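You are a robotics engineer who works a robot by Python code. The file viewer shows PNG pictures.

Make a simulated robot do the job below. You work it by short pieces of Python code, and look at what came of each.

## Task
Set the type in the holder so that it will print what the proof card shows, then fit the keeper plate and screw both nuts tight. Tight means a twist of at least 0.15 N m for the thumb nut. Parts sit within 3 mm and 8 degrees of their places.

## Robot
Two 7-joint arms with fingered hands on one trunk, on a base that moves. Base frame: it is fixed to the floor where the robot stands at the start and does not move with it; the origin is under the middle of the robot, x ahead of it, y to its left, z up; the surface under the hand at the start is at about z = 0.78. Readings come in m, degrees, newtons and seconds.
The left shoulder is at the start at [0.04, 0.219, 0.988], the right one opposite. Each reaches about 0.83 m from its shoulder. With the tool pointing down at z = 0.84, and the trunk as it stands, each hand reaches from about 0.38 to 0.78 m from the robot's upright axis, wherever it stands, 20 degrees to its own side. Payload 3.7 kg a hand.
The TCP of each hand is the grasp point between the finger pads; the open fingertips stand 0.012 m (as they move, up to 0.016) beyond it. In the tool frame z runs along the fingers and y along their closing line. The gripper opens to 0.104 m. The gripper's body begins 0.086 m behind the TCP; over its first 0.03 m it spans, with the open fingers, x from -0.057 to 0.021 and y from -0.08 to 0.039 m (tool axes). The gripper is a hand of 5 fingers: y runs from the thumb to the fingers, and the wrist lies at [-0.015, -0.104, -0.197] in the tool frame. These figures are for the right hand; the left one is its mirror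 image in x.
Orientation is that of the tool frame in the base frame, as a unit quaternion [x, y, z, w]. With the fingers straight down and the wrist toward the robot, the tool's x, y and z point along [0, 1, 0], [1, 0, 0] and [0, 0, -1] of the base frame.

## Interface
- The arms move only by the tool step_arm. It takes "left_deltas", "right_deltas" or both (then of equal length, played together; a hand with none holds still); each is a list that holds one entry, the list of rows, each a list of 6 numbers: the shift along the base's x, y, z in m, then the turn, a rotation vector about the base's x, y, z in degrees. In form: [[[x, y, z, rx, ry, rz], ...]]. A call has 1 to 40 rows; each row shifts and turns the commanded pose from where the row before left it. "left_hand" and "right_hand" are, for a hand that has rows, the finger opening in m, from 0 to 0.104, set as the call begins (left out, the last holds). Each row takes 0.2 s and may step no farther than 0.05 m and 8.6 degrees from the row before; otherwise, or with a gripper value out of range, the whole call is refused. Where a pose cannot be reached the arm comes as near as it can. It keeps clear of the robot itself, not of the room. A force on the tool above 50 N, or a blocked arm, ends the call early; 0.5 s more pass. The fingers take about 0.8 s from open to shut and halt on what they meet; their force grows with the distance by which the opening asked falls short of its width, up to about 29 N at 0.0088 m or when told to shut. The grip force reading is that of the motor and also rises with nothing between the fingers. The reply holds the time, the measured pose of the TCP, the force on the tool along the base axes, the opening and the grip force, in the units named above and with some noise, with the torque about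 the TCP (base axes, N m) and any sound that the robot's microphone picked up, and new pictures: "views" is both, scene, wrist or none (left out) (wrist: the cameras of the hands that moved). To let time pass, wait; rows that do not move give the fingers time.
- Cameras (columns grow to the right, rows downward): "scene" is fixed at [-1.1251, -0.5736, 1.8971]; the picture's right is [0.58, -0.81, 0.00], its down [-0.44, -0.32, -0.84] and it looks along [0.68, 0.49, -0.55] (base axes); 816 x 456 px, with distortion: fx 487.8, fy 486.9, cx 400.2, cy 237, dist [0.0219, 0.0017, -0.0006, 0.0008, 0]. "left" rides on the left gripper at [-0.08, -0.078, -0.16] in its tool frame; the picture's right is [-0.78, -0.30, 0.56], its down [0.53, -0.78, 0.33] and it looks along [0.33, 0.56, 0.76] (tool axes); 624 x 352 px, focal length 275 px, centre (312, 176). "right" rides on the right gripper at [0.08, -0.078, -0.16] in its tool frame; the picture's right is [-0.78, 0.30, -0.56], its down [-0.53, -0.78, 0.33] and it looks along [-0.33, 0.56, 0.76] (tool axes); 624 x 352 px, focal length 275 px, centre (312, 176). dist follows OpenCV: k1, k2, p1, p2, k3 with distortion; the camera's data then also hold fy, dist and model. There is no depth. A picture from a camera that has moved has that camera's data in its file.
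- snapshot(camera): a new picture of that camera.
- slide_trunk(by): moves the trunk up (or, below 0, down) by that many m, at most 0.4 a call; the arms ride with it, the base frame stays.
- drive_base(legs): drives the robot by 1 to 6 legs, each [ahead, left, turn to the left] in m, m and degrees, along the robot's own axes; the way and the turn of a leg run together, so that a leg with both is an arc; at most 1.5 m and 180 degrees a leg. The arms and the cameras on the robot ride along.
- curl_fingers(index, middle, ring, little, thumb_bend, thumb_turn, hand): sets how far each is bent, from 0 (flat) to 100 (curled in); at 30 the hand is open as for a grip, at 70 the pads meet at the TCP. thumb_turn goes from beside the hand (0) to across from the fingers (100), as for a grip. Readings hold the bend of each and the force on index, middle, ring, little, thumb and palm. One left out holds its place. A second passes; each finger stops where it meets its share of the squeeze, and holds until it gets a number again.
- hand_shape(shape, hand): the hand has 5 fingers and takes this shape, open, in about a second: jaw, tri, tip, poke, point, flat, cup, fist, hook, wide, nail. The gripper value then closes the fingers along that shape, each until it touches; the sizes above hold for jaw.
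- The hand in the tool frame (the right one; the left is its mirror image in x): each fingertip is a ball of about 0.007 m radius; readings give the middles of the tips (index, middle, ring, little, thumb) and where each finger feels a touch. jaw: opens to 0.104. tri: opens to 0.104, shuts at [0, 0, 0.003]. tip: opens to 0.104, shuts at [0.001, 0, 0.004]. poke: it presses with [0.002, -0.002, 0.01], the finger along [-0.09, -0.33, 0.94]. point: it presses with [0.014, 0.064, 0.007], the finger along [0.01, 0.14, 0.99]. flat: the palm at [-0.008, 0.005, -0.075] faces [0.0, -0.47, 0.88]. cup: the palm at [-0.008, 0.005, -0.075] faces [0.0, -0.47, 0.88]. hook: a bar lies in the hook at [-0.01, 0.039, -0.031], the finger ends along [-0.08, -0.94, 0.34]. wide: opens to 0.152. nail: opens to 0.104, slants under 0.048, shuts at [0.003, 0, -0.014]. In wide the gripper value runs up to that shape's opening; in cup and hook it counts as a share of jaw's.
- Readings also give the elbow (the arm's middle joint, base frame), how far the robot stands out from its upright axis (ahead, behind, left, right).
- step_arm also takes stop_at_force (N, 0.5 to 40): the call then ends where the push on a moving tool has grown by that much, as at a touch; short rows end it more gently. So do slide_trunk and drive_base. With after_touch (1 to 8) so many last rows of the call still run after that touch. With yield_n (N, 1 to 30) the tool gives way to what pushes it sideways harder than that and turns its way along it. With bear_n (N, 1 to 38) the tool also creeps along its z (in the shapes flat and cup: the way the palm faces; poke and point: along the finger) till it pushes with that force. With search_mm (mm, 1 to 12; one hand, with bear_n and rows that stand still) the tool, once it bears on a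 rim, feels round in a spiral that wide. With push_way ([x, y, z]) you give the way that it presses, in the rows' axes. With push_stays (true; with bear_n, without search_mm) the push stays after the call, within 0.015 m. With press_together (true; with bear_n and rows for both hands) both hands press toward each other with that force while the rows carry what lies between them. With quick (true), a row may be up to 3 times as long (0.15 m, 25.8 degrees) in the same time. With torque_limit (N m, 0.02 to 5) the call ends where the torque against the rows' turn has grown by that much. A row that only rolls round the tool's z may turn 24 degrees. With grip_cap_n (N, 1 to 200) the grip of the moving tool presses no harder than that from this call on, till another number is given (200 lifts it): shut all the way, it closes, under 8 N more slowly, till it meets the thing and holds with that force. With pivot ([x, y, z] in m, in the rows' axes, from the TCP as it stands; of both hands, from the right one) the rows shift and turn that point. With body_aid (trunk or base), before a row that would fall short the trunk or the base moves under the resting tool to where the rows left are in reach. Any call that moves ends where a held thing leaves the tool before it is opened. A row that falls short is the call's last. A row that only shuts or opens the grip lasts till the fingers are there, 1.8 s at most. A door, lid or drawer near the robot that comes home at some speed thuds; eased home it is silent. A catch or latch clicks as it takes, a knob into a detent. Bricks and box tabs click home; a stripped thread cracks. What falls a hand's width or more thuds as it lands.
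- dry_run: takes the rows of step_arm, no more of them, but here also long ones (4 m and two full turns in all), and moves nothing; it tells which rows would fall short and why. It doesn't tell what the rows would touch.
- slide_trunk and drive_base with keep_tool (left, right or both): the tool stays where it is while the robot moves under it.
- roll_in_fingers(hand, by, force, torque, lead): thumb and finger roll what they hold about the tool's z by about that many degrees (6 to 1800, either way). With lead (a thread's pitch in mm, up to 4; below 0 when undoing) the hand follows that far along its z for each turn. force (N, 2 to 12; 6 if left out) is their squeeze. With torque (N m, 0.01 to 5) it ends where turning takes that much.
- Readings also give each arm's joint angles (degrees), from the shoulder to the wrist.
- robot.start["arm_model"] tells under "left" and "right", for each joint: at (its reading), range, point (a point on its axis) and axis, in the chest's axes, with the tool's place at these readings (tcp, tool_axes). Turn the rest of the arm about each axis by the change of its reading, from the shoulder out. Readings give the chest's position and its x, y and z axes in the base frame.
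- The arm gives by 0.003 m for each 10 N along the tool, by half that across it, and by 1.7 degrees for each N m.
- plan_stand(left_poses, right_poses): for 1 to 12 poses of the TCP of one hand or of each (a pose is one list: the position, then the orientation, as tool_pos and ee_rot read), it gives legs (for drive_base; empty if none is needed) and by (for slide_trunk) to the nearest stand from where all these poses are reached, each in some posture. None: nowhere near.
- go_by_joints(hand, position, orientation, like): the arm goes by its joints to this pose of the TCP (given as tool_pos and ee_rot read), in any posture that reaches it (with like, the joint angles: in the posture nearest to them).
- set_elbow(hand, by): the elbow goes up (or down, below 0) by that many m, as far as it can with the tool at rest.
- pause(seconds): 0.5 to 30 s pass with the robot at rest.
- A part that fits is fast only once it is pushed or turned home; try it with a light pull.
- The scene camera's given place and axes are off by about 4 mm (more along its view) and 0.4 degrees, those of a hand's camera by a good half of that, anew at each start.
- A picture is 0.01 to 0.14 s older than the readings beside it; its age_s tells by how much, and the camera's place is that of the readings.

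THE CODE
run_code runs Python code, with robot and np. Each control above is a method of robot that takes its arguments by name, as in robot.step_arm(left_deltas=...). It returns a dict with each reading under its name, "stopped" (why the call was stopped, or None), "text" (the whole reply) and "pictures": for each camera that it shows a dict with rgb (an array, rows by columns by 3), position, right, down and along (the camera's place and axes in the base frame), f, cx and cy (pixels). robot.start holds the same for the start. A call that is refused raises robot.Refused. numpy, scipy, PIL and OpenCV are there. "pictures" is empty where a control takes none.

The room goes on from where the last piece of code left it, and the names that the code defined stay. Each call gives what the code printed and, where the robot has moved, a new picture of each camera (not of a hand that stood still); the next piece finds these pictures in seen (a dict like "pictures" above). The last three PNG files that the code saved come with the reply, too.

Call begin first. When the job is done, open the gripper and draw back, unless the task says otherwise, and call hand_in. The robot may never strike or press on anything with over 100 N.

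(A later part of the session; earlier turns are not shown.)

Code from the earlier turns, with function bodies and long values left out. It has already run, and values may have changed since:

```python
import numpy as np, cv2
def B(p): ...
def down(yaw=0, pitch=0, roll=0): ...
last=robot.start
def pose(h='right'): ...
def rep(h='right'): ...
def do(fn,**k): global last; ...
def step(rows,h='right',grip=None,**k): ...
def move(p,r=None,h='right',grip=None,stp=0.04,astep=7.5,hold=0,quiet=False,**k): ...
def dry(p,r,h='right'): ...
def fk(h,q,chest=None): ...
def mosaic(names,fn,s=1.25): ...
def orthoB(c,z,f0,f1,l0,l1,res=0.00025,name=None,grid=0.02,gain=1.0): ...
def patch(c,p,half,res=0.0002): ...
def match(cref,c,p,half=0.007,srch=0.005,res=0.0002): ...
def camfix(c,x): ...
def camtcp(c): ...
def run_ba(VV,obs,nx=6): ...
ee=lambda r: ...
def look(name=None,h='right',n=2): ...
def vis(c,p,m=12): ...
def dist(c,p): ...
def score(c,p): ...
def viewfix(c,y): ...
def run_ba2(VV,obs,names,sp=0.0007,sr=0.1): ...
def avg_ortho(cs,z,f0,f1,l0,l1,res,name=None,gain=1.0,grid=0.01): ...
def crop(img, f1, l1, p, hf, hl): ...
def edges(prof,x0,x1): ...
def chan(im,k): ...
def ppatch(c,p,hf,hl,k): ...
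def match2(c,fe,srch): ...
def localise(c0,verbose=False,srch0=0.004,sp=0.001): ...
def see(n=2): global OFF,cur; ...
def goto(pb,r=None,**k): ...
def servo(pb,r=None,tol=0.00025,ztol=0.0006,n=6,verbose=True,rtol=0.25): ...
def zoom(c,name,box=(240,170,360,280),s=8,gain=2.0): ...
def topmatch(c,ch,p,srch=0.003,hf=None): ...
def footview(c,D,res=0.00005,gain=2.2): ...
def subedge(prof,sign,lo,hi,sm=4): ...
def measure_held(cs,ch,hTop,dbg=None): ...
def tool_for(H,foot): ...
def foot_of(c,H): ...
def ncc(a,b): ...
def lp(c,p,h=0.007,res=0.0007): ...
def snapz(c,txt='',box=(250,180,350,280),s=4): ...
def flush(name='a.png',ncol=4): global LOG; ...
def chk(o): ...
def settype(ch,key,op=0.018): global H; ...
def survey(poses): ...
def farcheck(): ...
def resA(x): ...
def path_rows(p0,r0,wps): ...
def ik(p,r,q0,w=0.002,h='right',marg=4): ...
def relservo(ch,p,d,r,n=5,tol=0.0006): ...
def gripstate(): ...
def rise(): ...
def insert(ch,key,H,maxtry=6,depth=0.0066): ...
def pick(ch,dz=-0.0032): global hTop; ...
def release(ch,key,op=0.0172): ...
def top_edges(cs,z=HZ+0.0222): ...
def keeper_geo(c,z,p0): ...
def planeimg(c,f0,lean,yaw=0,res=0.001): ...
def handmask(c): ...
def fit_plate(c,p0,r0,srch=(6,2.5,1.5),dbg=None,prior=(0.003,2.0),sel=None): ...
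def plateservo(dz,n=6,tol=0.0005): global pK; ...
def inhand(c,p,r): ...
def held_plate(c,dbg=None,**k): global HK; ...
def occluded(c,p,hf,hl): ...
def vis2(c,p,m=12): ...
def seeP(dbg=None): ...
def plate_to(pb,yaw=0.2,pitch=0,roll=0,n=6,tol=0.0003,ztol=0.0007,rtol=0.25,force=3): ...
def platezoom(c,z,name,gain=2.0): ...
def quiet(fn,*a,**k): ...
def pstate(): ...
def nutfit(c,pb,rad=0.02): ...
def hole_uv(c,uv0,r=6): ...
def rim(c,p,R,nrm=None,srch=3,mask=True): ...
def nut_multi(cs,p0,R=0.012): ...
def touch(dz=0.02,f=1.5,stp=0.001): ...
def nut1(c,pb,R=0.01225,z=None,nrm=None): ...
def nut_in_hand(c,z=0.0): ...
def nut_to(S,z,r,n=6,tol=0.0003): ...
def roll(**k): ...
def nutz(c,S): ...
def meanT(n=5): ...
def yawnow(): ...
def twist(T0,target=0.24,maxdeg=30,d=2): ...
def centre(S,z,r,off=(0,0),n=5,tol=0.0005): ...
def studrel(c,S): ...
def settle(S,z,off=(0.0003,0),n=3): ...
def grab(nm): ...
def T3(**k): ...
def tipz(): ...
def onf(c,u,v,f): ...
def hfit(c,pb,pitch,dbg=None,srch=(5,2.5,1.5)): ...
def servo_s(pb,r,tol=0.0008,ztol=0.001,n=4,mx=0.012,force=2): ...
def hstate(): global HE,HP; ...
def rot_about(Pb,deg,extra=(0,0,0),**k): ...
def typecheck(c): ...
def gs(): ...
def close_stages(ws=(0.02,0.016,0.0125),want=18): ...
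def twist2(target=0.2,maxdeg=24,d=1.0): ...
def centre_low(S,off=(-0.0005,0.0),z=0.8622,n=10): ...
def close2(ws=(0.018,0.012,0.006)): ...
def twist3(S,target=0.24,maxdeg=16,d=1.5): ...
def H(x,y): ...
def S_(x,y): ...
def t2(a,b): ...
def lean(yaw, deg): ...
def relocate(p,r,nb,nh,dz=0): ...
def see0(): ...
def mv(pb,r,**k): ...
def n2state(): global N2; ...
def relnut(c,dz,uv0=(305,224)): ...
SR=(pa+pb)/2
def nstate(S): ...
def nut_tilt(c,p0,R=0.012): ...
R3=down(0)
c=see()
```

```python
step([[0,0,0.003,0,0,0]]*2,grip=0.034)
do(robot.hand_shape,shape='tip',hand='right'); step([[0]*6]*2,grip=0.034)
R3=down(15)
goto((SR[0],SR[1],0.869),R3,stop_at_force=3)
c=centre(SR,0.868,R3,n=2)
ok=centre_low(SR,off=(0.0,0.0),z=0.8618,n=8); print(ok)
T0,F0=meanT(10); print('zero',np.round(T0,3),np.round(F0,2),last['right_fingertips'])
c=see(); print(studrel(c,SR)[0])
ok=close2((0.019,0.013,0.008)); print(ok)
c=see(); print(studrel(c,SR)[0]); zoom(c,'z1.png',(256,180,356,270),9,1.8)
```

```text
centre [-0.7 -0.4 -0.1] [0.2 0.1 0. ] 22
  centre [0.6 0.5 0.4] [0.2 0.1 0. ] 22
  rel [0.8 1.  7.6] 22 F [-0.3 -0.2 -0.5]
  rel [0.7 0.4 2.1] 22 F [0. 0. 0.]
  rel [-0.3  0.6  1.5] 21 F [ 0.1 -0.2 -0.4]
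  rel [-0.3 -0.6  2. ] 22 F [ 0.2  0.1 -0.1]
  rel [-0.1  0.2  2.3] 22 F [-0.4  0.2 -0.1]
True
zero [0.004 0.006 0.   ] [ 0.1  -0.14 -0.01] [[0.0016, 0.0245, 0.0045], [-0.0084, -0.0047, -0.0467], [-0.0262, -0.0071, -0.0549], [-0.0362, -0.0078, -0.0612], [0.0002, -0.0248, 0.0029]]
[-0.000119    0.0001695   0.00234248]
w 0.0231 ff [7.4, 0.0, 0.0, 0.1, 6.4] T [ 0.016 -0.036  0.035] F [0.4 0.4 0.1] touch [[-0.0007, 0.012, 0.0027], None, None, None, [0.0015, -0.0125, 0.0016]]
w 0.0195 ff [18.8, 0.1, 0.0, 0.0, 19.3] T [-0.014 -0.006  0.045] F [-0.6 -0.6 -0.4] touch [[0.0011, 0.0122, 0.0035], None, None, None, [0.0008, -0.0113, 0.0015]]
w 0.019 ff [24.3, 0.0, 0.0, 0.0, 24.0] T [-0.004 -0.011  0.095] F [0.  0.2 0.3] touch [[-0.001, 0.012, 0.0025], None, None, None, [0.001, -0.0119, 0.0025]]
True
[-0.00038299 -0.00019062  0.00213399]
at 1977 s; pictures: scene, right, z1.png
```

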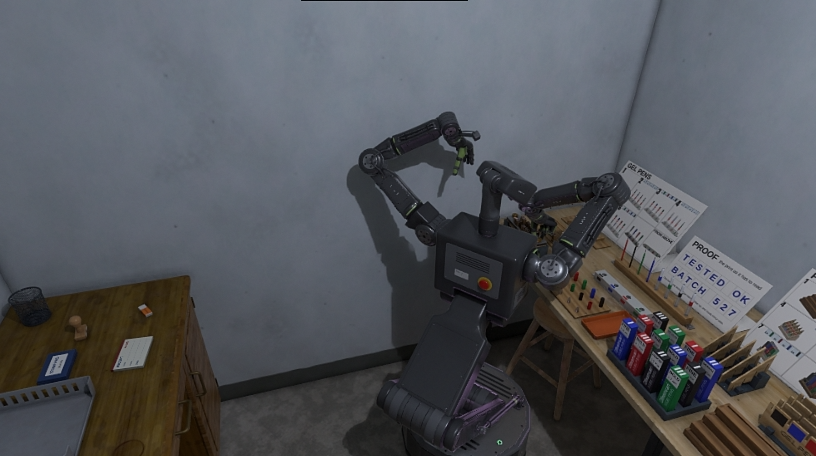

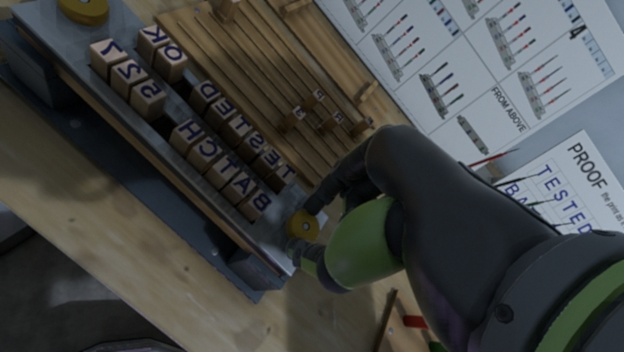

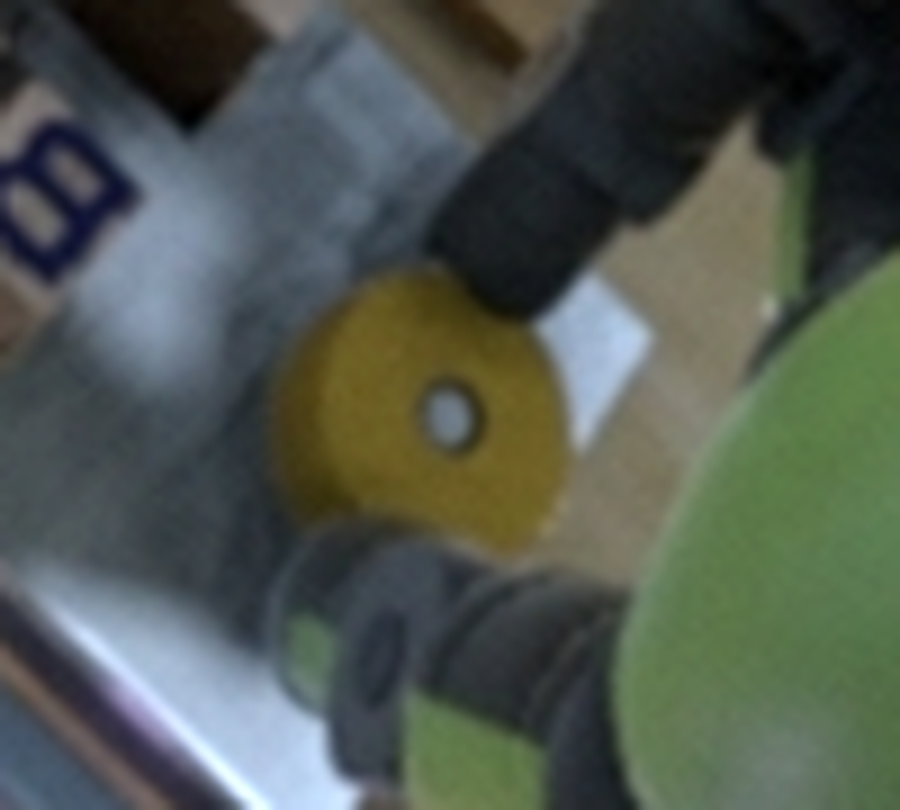

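```python
def twist4(S,target=0.19,maxdeg=30,d=1.5):
    tot=0; th0=np.array(last['right_fingertips'][4]); log=[]
    def bad():
        th=np.array(last['right_fingertips'][4])
        return np.linalg.norm(th-th0)>0.0035 or np.linalg.norm(last['right_contact_force'][:2])>5.5 or last['right_finger forces'][4]<12
    res='range'
    while tot<maxdeg and res=='range':
        step([[0,0,0,0,0,-d]]); tot+=d; ts=[]
        for k in range(3):
            if k: step([[0]*6])
            if bad(): res='slip'; break
            ts.append(last['right_torque'][2]-T0[2])
        print(tot,'yaw %.1f'%yawnow(),'Tz',np.round(ts,2),'F',np.round(B(np.array(last['right_contact_force'])-F0),1),[last['right_finger forces'][i] for i in (0,4)],last['right_touch'][0],last['right_touch'][4],last.get('heard'))
        if res=='range' and np.mean(ts)>=target: res='done'
    if res!='range': step([[0]*6]*2,grip=0.034)
    return res
res=twist4(SR,0.19,maxdeg=24); print(res); rep()
c=see(); print(studrel(c,SR)[0]); typecheck(c); zoom(c,'z1.png',(256,180,356,270),9,1.8)
```

```text
1.5 yaw 14.0 Tz [0.1  0.14 0.08] F [0.3 0.7 0.3] [24.6, 24.2] [-0.0004, 0.0124, 0.0031] [-0.0005, -0.0127, 0.0021] None
3.0 yaw 12.5 Tz [0.14 0.11 0.13] F [ 1.7  1.8 -0.3] [25.5, 23.7] [0.0006, 0.012, 0.0026] [-0.0002, -0.0124, 0.002] None
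4.5 yaw 10.7 Tz [0.13 0.15 0.17] F [-0.5  1.4  0. ] [25.4, 24.2] [0.0001, 0.0119, 0.0028] [0.0001, -0.0117, 0.0019] None
6.0 yaw 9.4 Tz [0.13 0.11 0.09] F [-1.3  0.5  0.1] [23.3, 23.7] [0.0006, 0.0122, 0.004] [0.0013, -0.0123, 0.0024] None
7.5 yaw 7.9 Tz [0.12 0.16] F [-0.8  1.5  0.3] [21.8, 21.4] [0.0002, 0.0115, 0.0028] [0.0051, -0.011, 0.0023] None
slip
t=1984.8 right B [0.4332 0.2331 0.8632] F [-0.3 -0.1  0. ] w 0.0355 g 0.0 elbowB [ 0.476 -0.014  1.196] stop: None
[-0.00139953  0.00069098  0.00286502]
{'p00': ([-0.0, -0.1], 0.95), 'p01': ([0.3, -0.2], 0.92), 'p02': ([0.1, -0.4], 0.89), 'p03': ([0.2, -0.2], 0.95), 'p04': ([0.2, -0.2], 0.96), 'p05': ([0.3, -0.0], 0.98), 'p07': ([0.4, -0.3], 0.93), 'p08': ([0.4, -0.3], 0.96), 'p10': ([-0.2, -0.0], 0.95), 'p11': None, 'p12': ([-0.5, 0.1], 0.92), 'p13': ([-0.1, 0.6], 0.97), 'p14': ([-0.4, 0.2], 0.95), 'p16': ([0.0, 0.1], 0.94), 'p17': ([-0.1, 0.0], 0.96), 'p18': ([-0.1, 0.0], 0.81)}
at 1985 s; pictures: scene, right, z1.png
```

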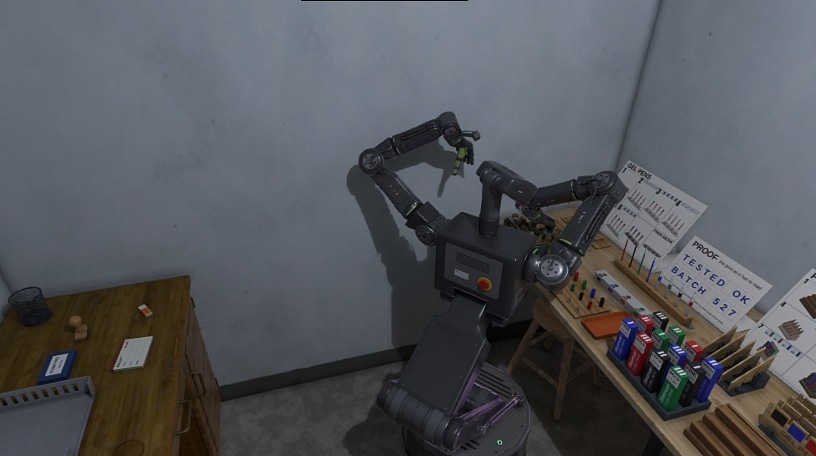

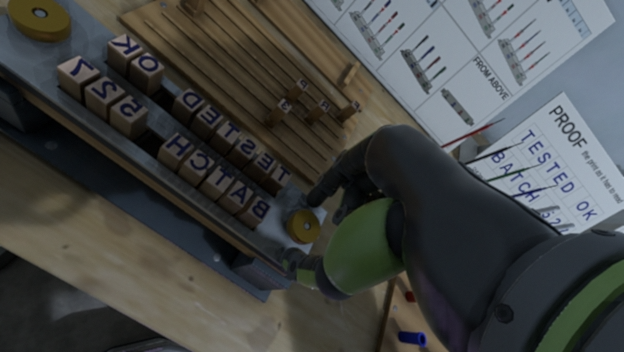

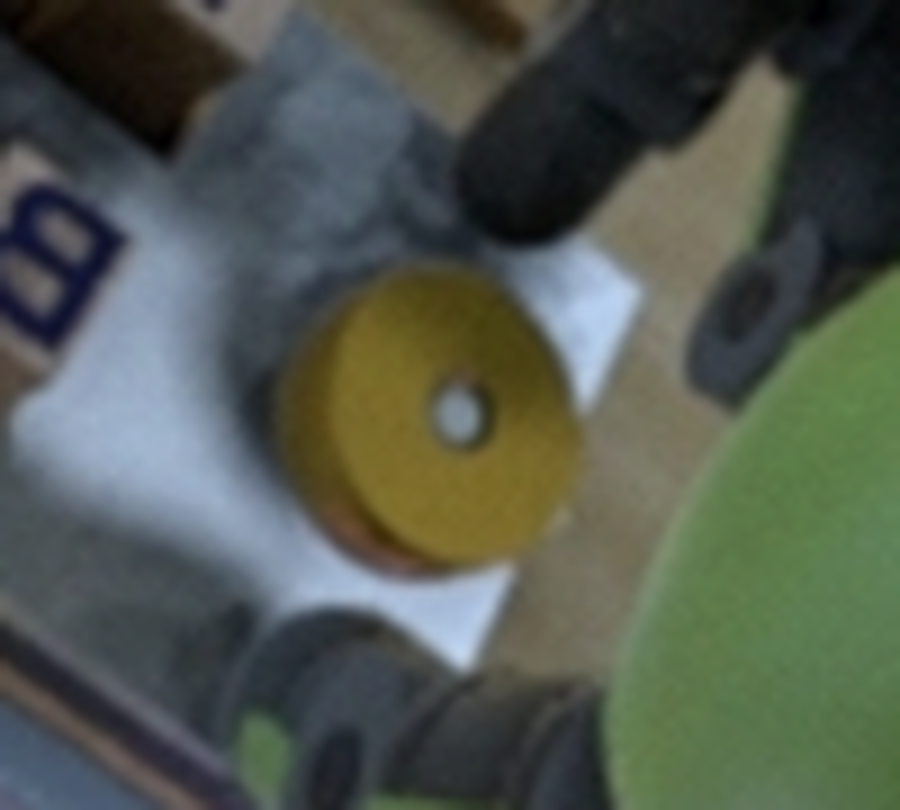

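```python
def stroke(S,r,off=(0.0003,0),ws=(0.019,0.0135),target=0.19,maxdeg=21):
    global T0,F0
    step([[0,0,0.002,0,0,0]]*2,grip=0.034)
    goto((S[0],S[1],0.867),r,stop_at_force=3)
    ok=quiet(centre_low,S,off=off,z=0.8614,n=10) if False else centre_low(S,off=off,z=0.8614,n=10)
    T0,F0=meanT(8); c=see(); h=studrel(c,S)[0]; print('zero',np.round(T0,3),'nut',np.round(h*1000,1))
    if abs(h[0]-off[0])>0.0009 or abs(h[1])>0.0012: return 'offcentre'
    if not close2(ws): step([[0]*6]*2,grip=0.034); return 'side'
    return twist4(S,target,maxdeg=maxdeg)
res=stroke(SR,R3); print(res); rep()
c=see(); print(studrel(c,SR)[0]); typecheck(c); zoom(c,'z1.png',(256,180,356,270),9,1.8)
```

```text
rel [-1.2  1.2  5.8] 22 F [-0.3 -0.1 -0.3]
  rel [-0.1 -0.5  1.7] 22 F [-0.5 -0.   2. ]
  rel [ 0.3 -0.2  2.2] 22 F [-0.8  0.3  2.8]
  rel [ 0.8 -0.2  1.9] 21 F [-0.1  0.3  1. ]
  rel [-0.1  0.2  1.7] 22 F [ 0.3 -0.   1.2]
  rel [ 0.9 -0.3  2.1] 21 F [-0.2 -0.3  1.4]
  rel [-0.1  0.1  2.5] 22 F [ 0.1 -0.4  0.2]
  rel [ 0.8 -0.1  2.5] 21 F [-0.2  0.1 -0. ]
  rel [0.3 0.1 2.1] 22 F [0.5 0.6 1.5]
zero [-0.03  -0.042  0.01 ] nut [0.6 0.4 2. ]
w 0.0199 ff [6.9, 0.1, 0.0, 0.0, 3.8] T [ 0.02  -0.038 -0.01 ] F [2.3 0.2 0.1] touch [[-0.0002, 0.0135, 0.0059], None, None, None, [0.0006, -0.0123, 0.0034]]
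w 0.0182 ff [18.6, 0.1, 0.0, 0.1, 15.6] T [ 0.02  -0.018  0.045] F [2.2 0.5 0.3] touch [[0.0003, 0.0135, 0.0054], None, None, None, [0.0009, -0.0124, 0.0032]]
1.5 yaw 13.7 Tz [0.06] F [2.1 0.8 0.6] [15.1, 11.9] [-0.0004, 0.0114, 0.0055] [0.0014, -0.0124, 0.0034] None
slip
t=2008.9 right B [0.4355 0.2314 0.8615] F [-0.3  0.   0.4] w 0.0375 g 0.1 elbowB [ 0.479 -0.027  1.193] stop: None
[ 0.00051112 -0.00020938  0.00204264]
{'p00': ([-0.1, -0.0], 0.95), 'p01': ([0.2, -0.1], 0.94), 'p02': ([0.1, -0.3], 0.86), 'p03': ([0.2, -0.2], 0.93), 'p04': ([0.2, -0.1], 0.96), 'p05': ([0.3, 0.0], 0.97), 'p07': ([0.4, -0.3], 0.94), 'p08': ([0.4, -0.3], 0.94), 'p10': ([-0.2, -0.1], 0.93), 'p11': None, 'p12': ([-0.5, 0.2], 0.93), 'p13': ([-0.1, 0.6], 0.96), 'p14': ([-0.3, 0.2], 0.97), 'p16': ([0.0, 0.1], 0.95), 'p17': ([-0.1, -0.0], 0.89), 'p18': ([-0.1, 0.0], 0.84)}
at 2010 s; pictures: scene, right, z1.png
```

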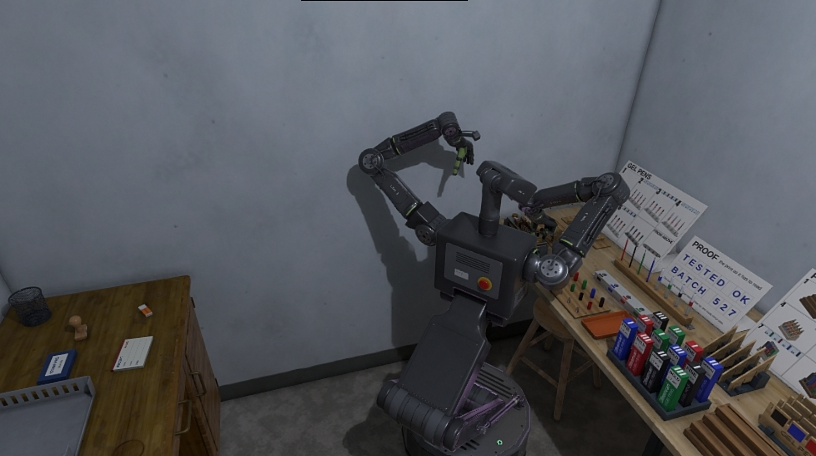

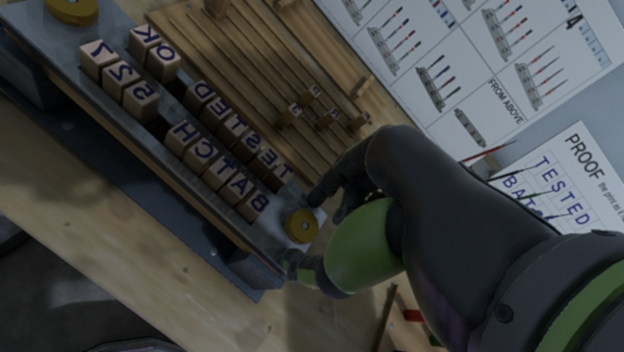

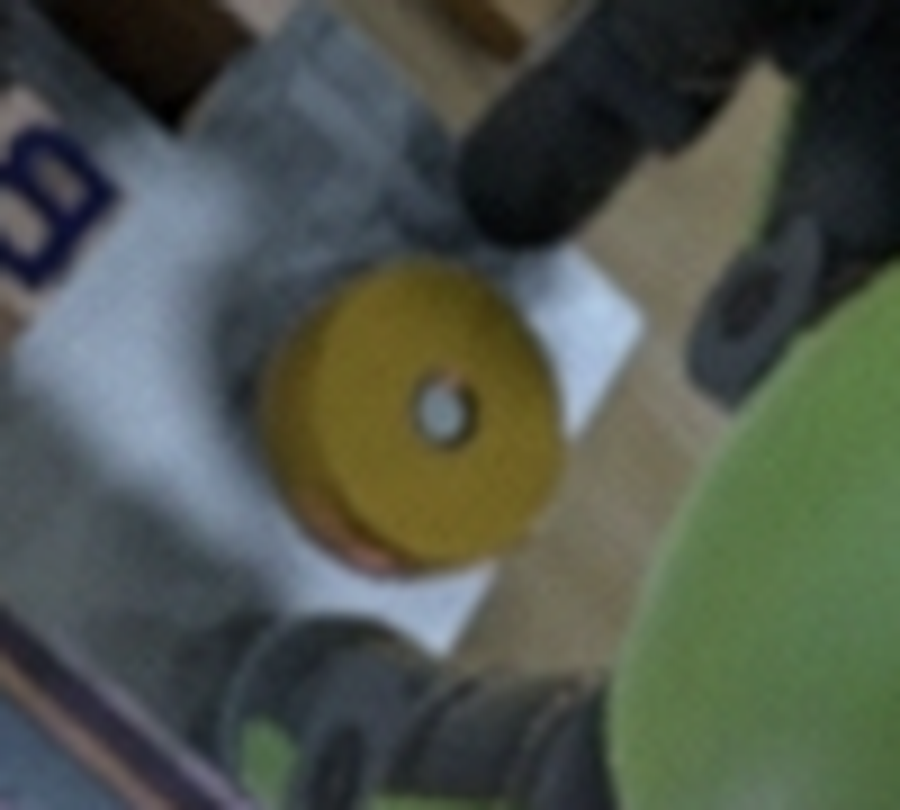

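```python
def twist4(S,target=0.19,maxdeg=30,d=1.5):
    tot=0; th0=np.array(last['right_fingertips'][4]); f0=last['right_finger forces'][4]
    def bad():
        th=np.array(last['right_fingertips'][4])
        return np.linalg.norm(th-th0)>0.0035 or np.linalg.norm(last['right_contact_force'][:2])>5.5 or last['right_finger forces'][4]<0.45*f0
    res='range'
    while tot<maxdeg and res=='range':
        step([[0,0,0,0,0,-d]]); tot+=d; ts=[]
        for k in range(3):
            if k: step([[0]*6])
            ts.append(last['right_torque'][2]-T0[2])
            if bad(): res='slip'; break
            if k==0 and ts[0]<target-0.035: break
        print(tot,'yaw %.1f'%yawnow(),'Tz',np.round(ts,2),'F',np.round(B(np.array(last['right_contact_force'])-F0),1),[last['right_finger forces'][i] for i in (0,4)],last['right_touch'][0],last['right_touch'][4],last.get('heard'))
        if res=='range' and len(ts)==3 and np.mean(ts)>=target: res='done'
    step([[0]*6]*2,grip=0.034)
    return res
def stroke(S,r,off=(0.0,0),ws=(0.019,0.012),target=0.19,maxdeg=24,z=0.8622):
    global T0,F0
    step([[0,0,0.002,0,0,0]]*2,grip=0.034)
    goto((S[0],S[1],0.867),r,stop_at_force=3); T0,F0=meanT(8)
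    ok=centre_low(S,off=off,z=z,n=10)
    c=see(); h=studrel(c,S)[0]; print('zero',np.round(T0,3),'nut',np.round(h*1000,1))
    if abs(h[0]-off[0])>0.0009 or abs(h[1])>0.0012: return 'offcentre'
    if not close2(ws): step([[0]*6]*2,grip=0.034); return 'side'
    return twist4(S,target,maxdeg=maxdeg)
res=stroke(SR,R3); print(res); rep()
c=see(); print(studrel(c,SR)[0]); typecheck(c); zoom(c,'z1.png',(256,180,356,270),9,1.8)
```

```text
rel [0.3 1.  6. ] 22 F [0.4 0.4 0.2]
  rel [ 0.8 -1.   2.3] 22 F [-0.  -0.4  0.2]
  rel [-0.2 -0.1  2.2] 22 F [-0.3 -0.   0.6]
zero [0.012 0.016 0.008] nut [-0.2 -0.2  1.9]
w 0.0208 ff [5.2, 0.1, 0.0, 0.0, 4.9] T [-0.018 -0.041  0.038] F [0.3 0.8 0.3] touch [[0.0003, 0.0121, 0.0041], None, None, None, [0.0011, -0.0131, 0.0031]]
w 0.0095 ff [30.2, 0.1, 0.1, 0.1, 0.1] T [ 0.118 -0.036  0.042] F [-4.6 13.4  0.1] touch [[-0.0001, 0.0045, 0.0048], None, None, None, None]
side
t=2025.1 right B [0.4333 0.2449 0.8673] F [0.3 0.5 0.3] w 0.0335 g 0.0 elbowB [ 0.481 -0.026  1.193] stop: None
[-0.01382382 -0.00126412  0.00653818]
{'p01': ([0.3, -0.1], 0.94), 'p02': ([0.2, -0.3], 0.91), 'p03': ([0.3, -0.2], 0.93), 'p04': ([0.3, -0.1], 0.96), 'p05': ([0.2, 0.2], 0.97), 'p07': ([0.3, -0.3], 0.94), 'p08': ([0.1, -0.2], 0.96), 'p11': None, 'p12': ([-0.3, 0.4], 0.92), 'p13': ([0.2, 0.1], 0.96), 'p14': ([-0.3, 0.3], 0.96), 'p16': ([-0.1, -0.4], 0.94), 'p17': ([0.1, 0.2], 0.94), 'p18': ([-0.3, -0.1], 0.76)}
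at 2026 s; pictures: scene, right, z1.png
```

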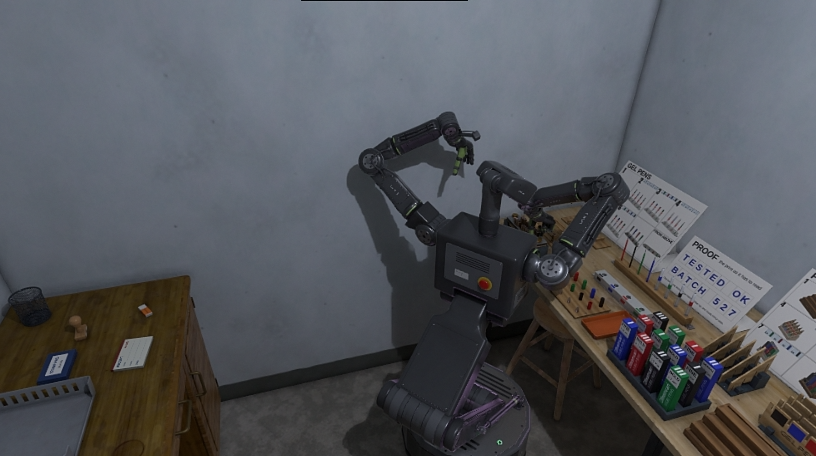

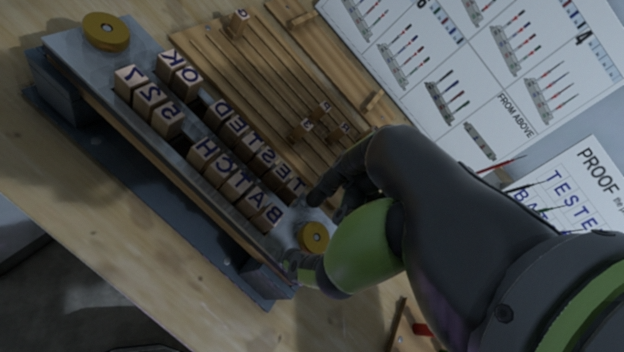

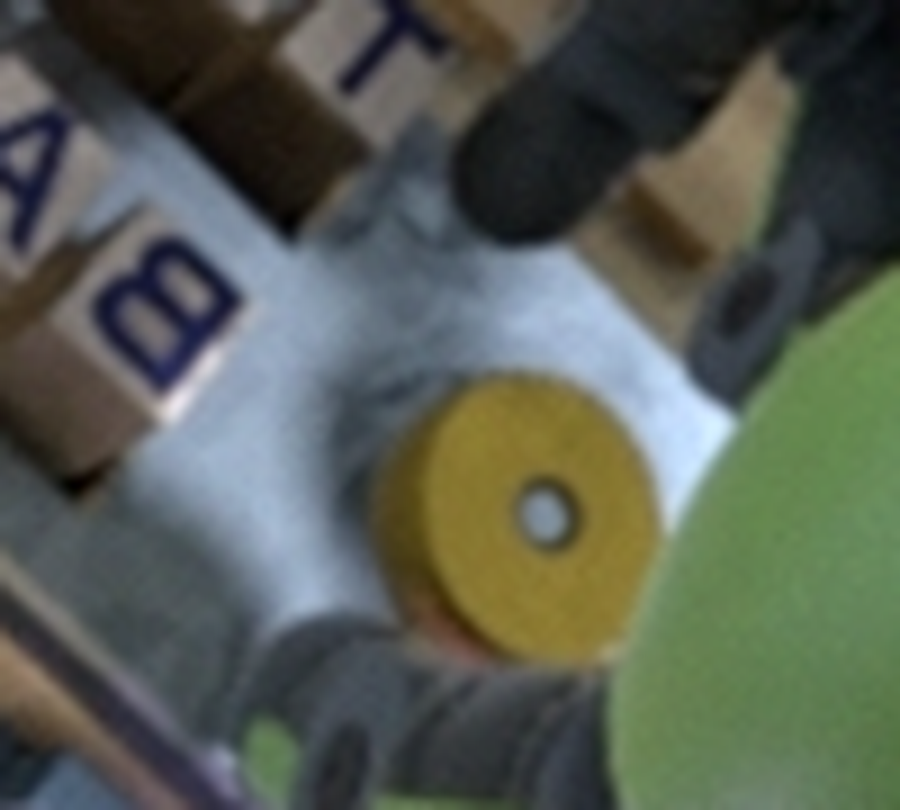

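```python
step([[0,0,0.005,0,0,0]]*5,stop_at_force=3); rep()
goto((0.47,0.21,0.91),down(0),stop_at_force=4)
c=see(); print(c['n'],c.get('err')); HP,HE=hfit(c,(0.4355,0.3275,0.8495),-1); typecheck(c)
orthoB(c,0.8685,0.39,0.48,0.20,0.40,0.00015,'pz.png',grid=0.01,gain=1.5)
```

```text
t=2027.3 right B [0.4335 0.2329 0.8878] F [-0.1  0.3  0.2] w 0.0335 g 0.0 elbowB [ 0.482 -0.041  1.201] stop: None
22 0.3610215924147604
  plate [0.4347 0.3274 0.8508] yaw/pitch/roll [ 0.22 -1.27  0.4 ] n 100 rms 0.12
{'p00': ([-0.3, 0.0], 0.99), 'p01': ([0.2, -0.1], 0.94), 'p02': ([-0.0, -0.2], 0.9), 'p03': ([0.3, -0.3], 0.98), 'p04': ([0.2, -0.2], 0.95), 'p05': ([0.1, 0.1], 0.92), 'p07': ([0.3, -0.4], 0.94), 'p10': ([0.0, -0.1], 0.94), 'p11': None, 'p12': ([-0.2, 0.5], 0.97), 'p13': ([0.2, 0.2], 0.88), 'p14': ([-0.2, 0.2], 0.95), 'p16': ([-0.1, -0.5], 0.93)}
at 2030 s; pictures: scene, right, pz.png
```

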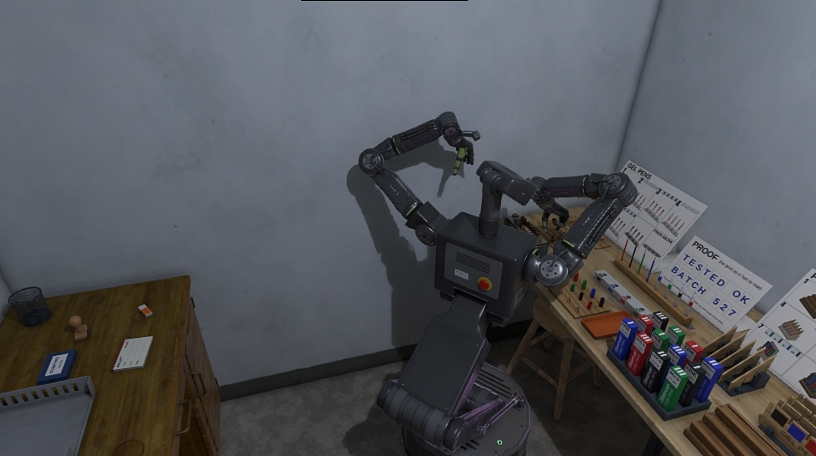

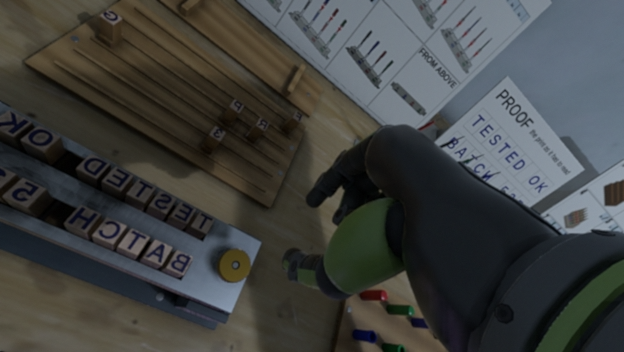

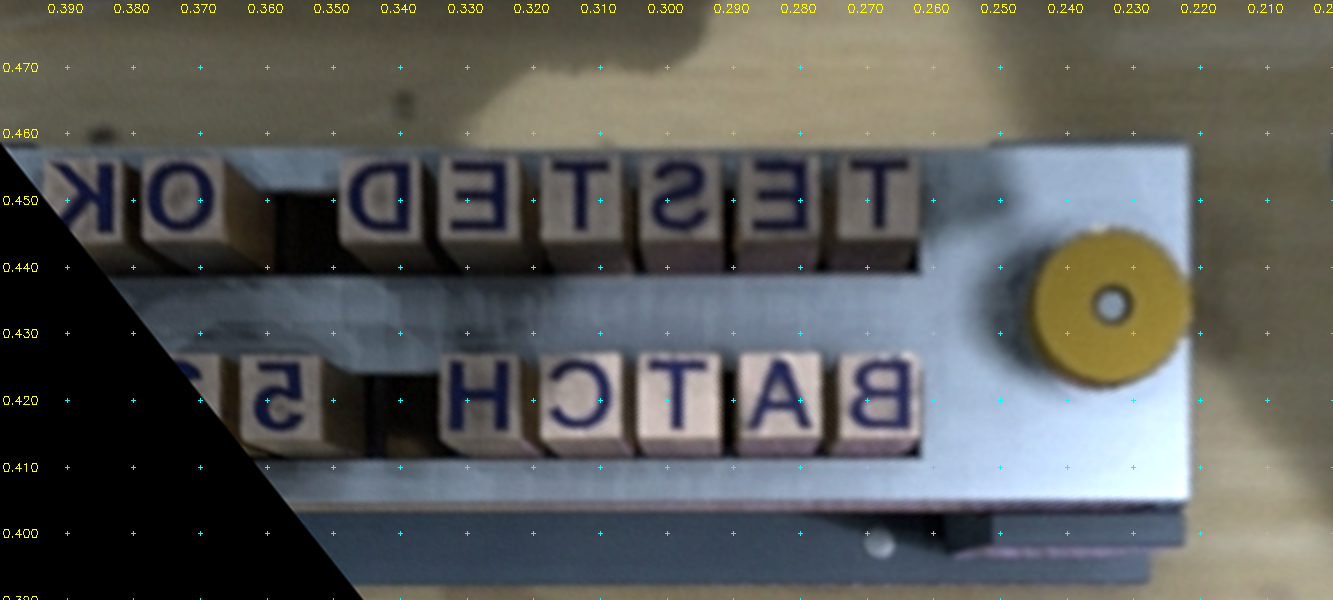

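```python
do(robot.hand_shape,shape='tri',hand='right'); step([[0]*6]*2,grip=0.034)
R3=down(15)
goto((SR[0],SR[1],0.885),R3,stop_at_force=4)
c=centre(SR,0.874,R3,n=2)
res=stroke(SR,R3,off=(-0.0003,0.0),ws=(0.02,0.016,0.0125,0.009,0.0058),target=0.19,maxdeg=36,z=0.8622); print(res); rep()
c=see(); print(studrel(c,SR)[0]); typecheck(c); zoom(c,'z1.png',(256,180,356,270),9,1.8)
```

```text
centre [ -2.   -0.2 -11.3] [ 0.5 -0.1  0.3] 21
  centre [ 0.3 -0.7  0.8] [-0.1  0.1 -0.2] 22
  rel [ 0.4 -0.4  7.4] 22 F [ 0.1 -0.3  0.4]
  rel [0.4 0.3 1.7] 21 F [0.2 0.1 2. ]
  rel [-0.5  0.4  1.6] 21 F [ 0.3 -0.5  1.5]
zero [ 0.002  0.005 -0.002] nut [-0.7  0.4  1.5]
w 0.0208 ff [0.9, 1.9, 0.0, 0.1, 3.1] T [-0.007  0.005  0.002] F [-0.5 -1.2  0.5] touch [[0.0044, 0.0107, 0.004], [-0.0068, 0.0101, 0.0035], None, None, [0.0008, -0.0124, 0.0028]]
w 0.0198 ff [2.9, 4.4, 0.0, 0.0, 7.4] T [0.008 0.015 0.028] F [-0.9 -1.4 -0.2] touch [[0.0056, 0.0108, 0.0036], [-0.0079, 0.01, 0.0041], None, None, [0.0011, -0.0125, 0.0019]]
w 0.0173 ff [7.0, 9.7, 0.0, 0.1, 15.5] T [-0.002 -0.025  0.068] F [-0.8 -2.   0.3] touch [[0.006, 0.012, 0.003], [-0.0065, 0.0108, 0.0033], None, None, [0.0011, -0.0121, 0.003]]
w 0.0154 ff [10.3, 10.2, 0.0, 0.0, 17.7] T [ 0.008 -0.025  0.038] F [-0.5 -1.8  0.3] touch [[0.0064, 0.0119, 0.0038], [-0.0066, 0.0105, 0.0028], None, None, [0.0019, -0.0115, 0.0031]]
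w 0.0145 ff [12.6, 11.6, 0.0, 0.1, 24.2] T [-0.007 -0.035  0.053] F [-2.  -2.7  0.1] touch [[0.0081, 0.011, 0.0038], [-0.0075, 0.01, 0.0024], None, None, [0.0012, -0.0111, 0.0023]]
1.5 yaw 13.7 Tz [0.01] F [ 0.6 -3.3  1.9] [15.2, 24.4] [0.0081, 0.0116, 0.0032] [0.0005, -0.0117, 0.0026] None
3.0 yaw 12.2 Tz [0.06] F [-0.3 -1.5  1.7] [16.5, 24.1] [0.0076, 0.0123, 0.004] [0.0015, -0.0115, 0.0021] None
4.5 yaw 10.6 Tz [0.08] F [ 0.2 -1.5  1.2] [15.5, 23.6] [0.0083, 0.0109, 0.004] [0.0009, -0.0123, 0.0017] None
6.0 yaw 9.3 Tz [0.08] F [-0.6 -2.5  1.1] [15.5, 24.0] [0.0078, 0.0108, 0.0034] [0.0015, -0.0119, 0.0014] None
7.5 yaw 7.8 Tz [0.14] F [ 0.6 -3.3 -0.8] [17.4, 25.9] [0.0055, 0.012, 0.0041] [0.0012, -0.0118, 0.0025] None
9.0 yaw 5.9 Tz [0.03] F [-0.5 -5.8  1.6] [14.4, 24.7] [0.0086, 0.0111, 0.0041] [0.0012, -0.012, 0.0031] None
slip
t=2061.3 right B [0.4357 0.2309 0.8617] F [1.2 0.8 1.7] w 0.0353 g 5.1 elbowB [ 0.479 -0.011  1.19 ] stop: None
[ 0.00204222 -0.00072586  0.00061182]
{'p00': ([-0.2, 0.2], 0.97), 'p01': ([0.1, 0.1], 0.94), 'p02': ([-0.0, -0.1], 0.9), 'p03': ([0.3, -0.1], 0.95), 'p04': ([0.2, -0.1], 0.96), 'p05': ([0.1, 0.3], 0.96), 'p07': ([0.4, -0.2], 0.93), 'p08': ([0.2, -0.0], 0.95), 'p10': ([-0.1, 0.1], 0.95), 'p11': None, 'p12': ([-0.3, 0.5], 0.93), 'p13': ([0.2, 0.2], 0.97), 'p14': ([-0.3, 0.3], 0.97), 'p16': ([0.0, -0.4], 0.9), 'p17': ([0.2, 0.2], 0.96), 'p18': ([-0.2, -0.1], 0.81)}
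at 2062 s; pictures: scene, right, z1.png
```

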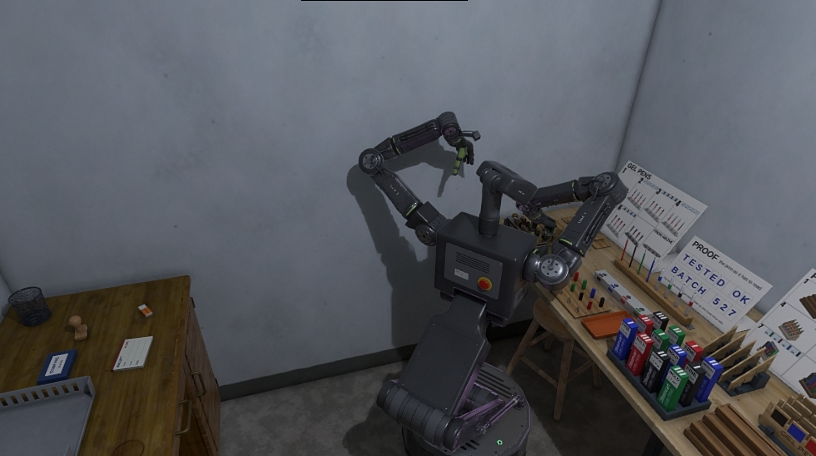

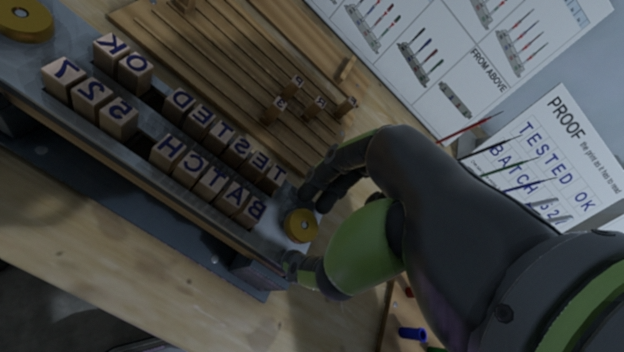

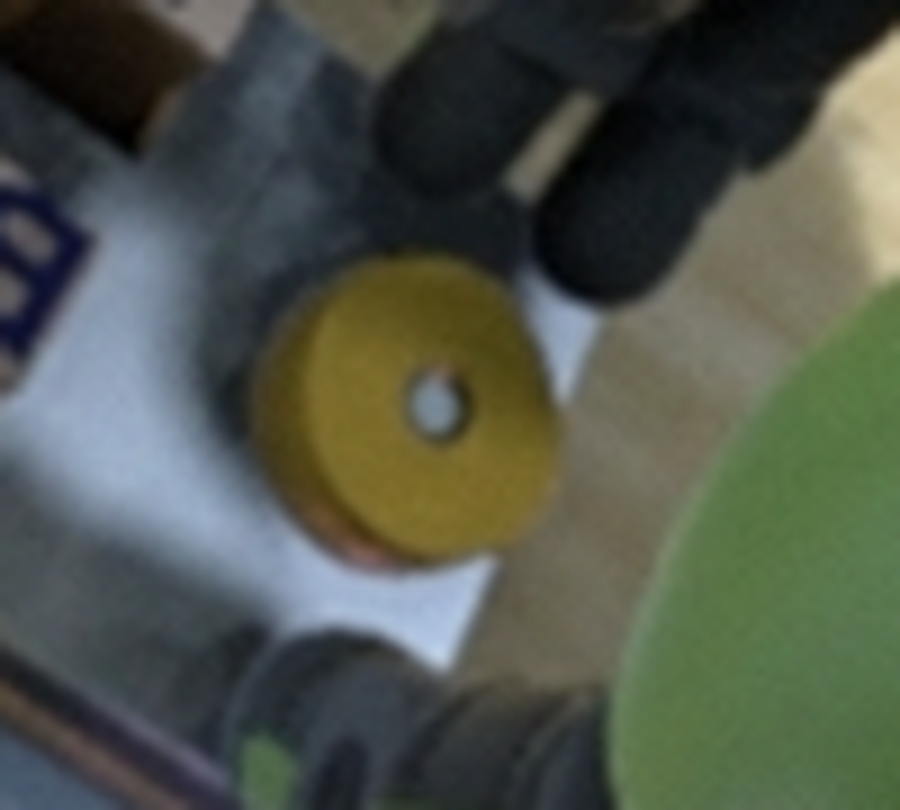

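```python
def stroke2(S,r,off=(-0.0003,0),ws=(0.02,0.014,0.007),target=0.175,n=10,d=2.0,z=0.8624):
    global T0,F0
    step([[0,0,0.002,0,0,0]]*2,grip=0.034)
    goto((S[0],S[1],0.867),r,stop_at_force=3); T0,F0=meanT(8)
    ok=centre_low(S,off=off,z=z,n=10)
    c=see(); h=studrel(c,S)[0]; print('zero',np.round(T0,3),'nut',np.round(h*1000,1))
    if abs(h[0]-off[0])>0.0009 or abs(h[1])>0.0012: return 'offcentre'
    if not close2(ws): step([[0]*6]*2,grip=0.034); return 'side'
    T,_=meanT(2); t0=T[2]-T0[2]; y0=yawnow(); th0=np.array(last['right_fingertips'][4])
    step([[0,0,0,0,0,-d]]*n,torque_limit=float(max(0.03,target-t0))); st=last['stopped']; ts=[]
    for k in range(3):
        if k: step([[0]*6])
        ts.append(last['right_torque'][2]-T0[2]); Fb=B(np.array(last['right_contact_force'])-F0)
        print('  Tz %.3f'%ts[-1],'F',np.round(Fb,1),last['right_finger forces'][:5],last['right_fingertips'][4],last.get('heard'))
        if np.linalg.norm(np.array(last['right_fingertips'][4])-th0)>0.0035 or abs(Fb[0])>4.5 or abs(Fb[1])>8: break
    y1=yawnow(); step([[0]*6]*2,grip=0.034)
    print('start %.3f'%t0,'turned %.1f'%(y0-y1),st)
    return ts
res=stroke2(SR,R3); print(res); rep()
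c=see(); print(studrel(c,SR)[0]); typecheck(c); zoom(c,'z1.png',(256,180,356,270),9,1.8)
```

```text
rel [1.3 1.6 7. ] 22 F [0.  0.2 0.5]
  rel [0.2 0.5 2.5] 22 F [ 0.5 -0.3  0.1]
  rel [-0.2  0.1  1.8] 22 F [ 0.1 -0.1  0.3]
zero [ 0.011  0.008 -0.006] nut [-0.2  0.1  1.9]
w 0.0184 ff [1.2, 0.6, 0.0, 0.0, 0.7] T [-0.011 -0.022  0.006] F [0.9 0.1 1.1] touch [[0.005, 0.0119, 0.0052], [-0.0059, 0.0113, 0.0044], None, None, [0.0007, -0.0123, 0.0031]]
w 0.0182 ff [6.7, 5.3, 0.1, 0.1, 12.3] T [ 0.014 -0.012  0.016] F [-0.6  0.6  0.2] touch [[0.0056, 0.0105, 0.0042], [-0.0077, 0.0112, 0.0026], None, None, [0.0017, -0.0111, 0.0018]]
w 0.0155 ff [14.6, 13.4, 0.0, 0.0, 22.5] T [-0.016 -0.048  0.061] F [ 0.4  1.1 -0.9] touch [[0.0061, 0.0104, 0.0039], [-0.0062, 0.0114, 0.0036], None, None, [-0.0002, -0.0116, 0.0024]]
  Tz 0.146 F [-0.9  4.9  1.4] [13.0, 14.8, 0.0, 0.1, 23.3] [-0.0002, -0.0163, 0.0015] None
  Tz 0.156 F [-0.6  3.9  0.6] [13.1, 14.7, 0.0, 0.1, 23.3] [-0.0002, -0.0163, 0.0015] None
  Tz 0.126 F [-0.8  3.9  1. ] [13.0, 14.7, 0.0, 0.0, 23.4] [-0.0002, -0.0163, 0.0015] None
start 0.096 turned 19.8 None
[np.float64(0.14625000000000002), np.float64(0.15625), np.float64(0.12625)]
t=2081.9 right B [0.4357 0.2353 0.8639] F [-0.9 -0.  -0.9] w 0.0355 g 0.0 elbowB [0.472 0.006 1.187] stop: None
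[-0.00279363  0.00032144  0.00299088]
{'p01': ([0.3, -0.1], 0.93), 'p02': ([0.1, -0.1], 0.91), 'p03': ([0.3, -0.2], 0.97), 'p04': ([0.2, -0.1], 0.96), 'p05': ([0.0, 0.1], 0.96), 'p07': ([0.2, -0.4], 0.96), 'p08': ([0.1, -0.3], 0.93), 'p10': ([-0.0, 0.0], 0.87), 'p11': None, 'p12': ([-0.3, 0.5], 0.97), 'p13': ([0.2, 0.1], 0.95), 'p14': ([-0.2, 0.3], 0.97), 'p16': ([-0.1, -0.5], 0.89), 'p17': ([0.1, 0.1], 0.94), 'p18': ([-0.3, -0.2], 0.87)}
at 2083 s; pictures: scene, right, z1.png
```

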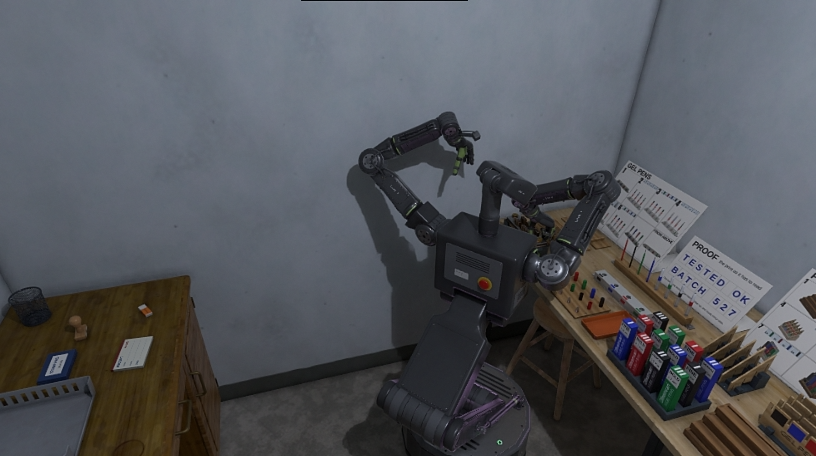

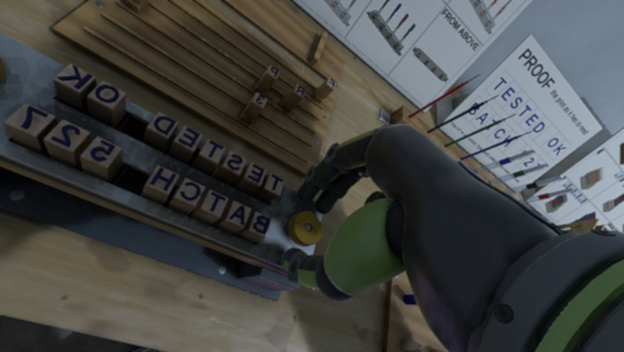

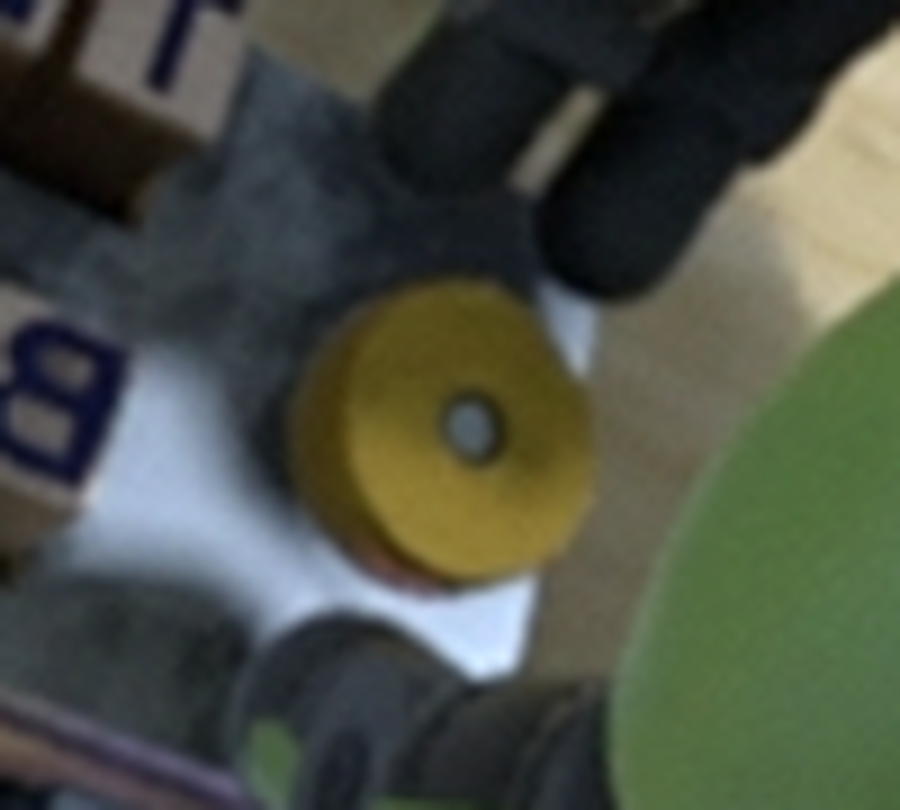

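```python
import io,contextlib
def q(fn,*a,keep=('  Tz','start','zero','w '),**k):
    buf=io.StringIO()
    with contextlib.redirect_stdout(buf): r=fn(*a,**k)
    L=[x for x in buf.getvalue().split('\n') if x.startswith(keep)]
    ws=[x for x in L if x.startswith('w ')]
    for x in L:
        if not x.startswith('w ') or x is ws[-1]: print(x[:150])
    return r
def holder_ok():
    c=see(); h,p=studrel(c,SR); d=np.linalg.norm((p-SR)[:2]); print('stud',np.round(p,4),'n',c['n'],'err',round(c.get('err',9),2)); return c['n']>=12 and d<0.0015
for i in range(3):
    res=q(stroke2,SR,R3,target=0.19); print(res)
    if not holder_ok(): break
    if not isinstance(res,str) and (np.mean(res)>=0.185 or len(res)<3): break
c=see(); zoom(c,'z1.png',(256,180,356,270),9,1.8)
```

```text
zero [ 0.004 -0.002  0.005] nut [-0.3  0.3  2.1]
w 0.0153 ff [13.3, 10.8, 0.0, 0.0, 23.7] T [ 0.016 -0.012  0.02 ] F [-2.1 -1.3  0.7] touch [[0.0065, 0.0111, 0.0045], [-0.0065, 0.0097, 0.0025], None,
  Tz 0.145 F [-1.3 -1.  -0.2] [14.7, 8.2, 0.0, 0.1, 23.9] [-0.0026, -0.0157, 0.0017] None
  Tz 0.115 F [-1.9 -1.2  0.7] [15.5, 8.2, 0.1, 0.0, 25.0] [-0.0026, -0.0157, 0.0017] None
  Tz 0.145 F [-2.3 -2.2 -0.9] [15.8, 8.1, 0.1, 0.0, 24.9] [-0.002, -0.0155, 0.0021] None
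start -0.005 turned 19.7 None
[np.float64(0.145), np.float64(0.11499999999999999), np.float64(0.145)]
stud [0.4364 0.2308 0.86  ] n 21 err 0.42
zero [-0.001  0.002  0.005] nut [-0.2 -0.2  2.4]
w 0.0155 ff [10.8, 8.0, 0.1, 0.0, 19.1] T [-0.019 -0.017  0.01 ] F [-1.2  0.4  0.8] touch [[0.0075, 0.0092, 0.0042], [-0.0066, 0.01, 0.0029], None, No
  Tz 0.165 F [-0.8 -1.8  0.5] [17.1, 10.4, 0.1, 0.0, 24.2] [0.0002, -0.0155, 0.0022] None
  Tz 0.155 F [-1.3 -1.9  1.2] [18.1, 12.7, 0.0, 0.0, 23.9] [0.0002, -0.0155, 0.0022] None
  Tz 0.125 F [-0.8 -2.   0.7] [18.2, 12.5, 0.0, 0.0, 23.1] [0.0009, -0.0167, 0.0041] None
start 0.040 turned 15.7 stopped in row 9 (right hand): the torque grew by the amount asked; the commanded pose is now the measured one
[np.float64(0.165), np.float64(0.155), np.float64(0.125)]
stud [0.4362 0.2313 0.86  ] n 23 err 0.38
zero [0.009 0.005 0.   ] nut [-0.1  0.3  2.9]
w 0.014 ff [12.6, 10.3, 0.1, 0.0, 24.1] T [-0.019 -0.045 -0.02 ] F [-2.3  1.2  0.7] touch [[0.0065, 0.0105, 0.0038], [-0.0073, 0.011, 0.0036], None, N
  Tz 0.230 F [-1.4  4.2  2.2] [18.2, 11.1, 0.0, 0.0, 24.8] [-0.0027, -0.0161, 0.0027] None
  Tz 0.190 F [-1.   3.6  2. ] [18.2, 10.4, 0.1, 0.0, 24.2] [-0.0022, -0.0171, 0.003] None
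  Tz 0.200 F [-0.9  3.7  2.5] [18.2, 10.2, 0.0, 0.0, 24.0] [-0.0022, -0.0171, 0.003] None
start -0.040 turned 19.4 None
[np.float64(0.23), np.float64(0.19), np.float64(0.2)]
stud [0.4364 0.2308 0.86  ] n 22 err 0.45
at 2143 s; pictures: scene, z1.png
```

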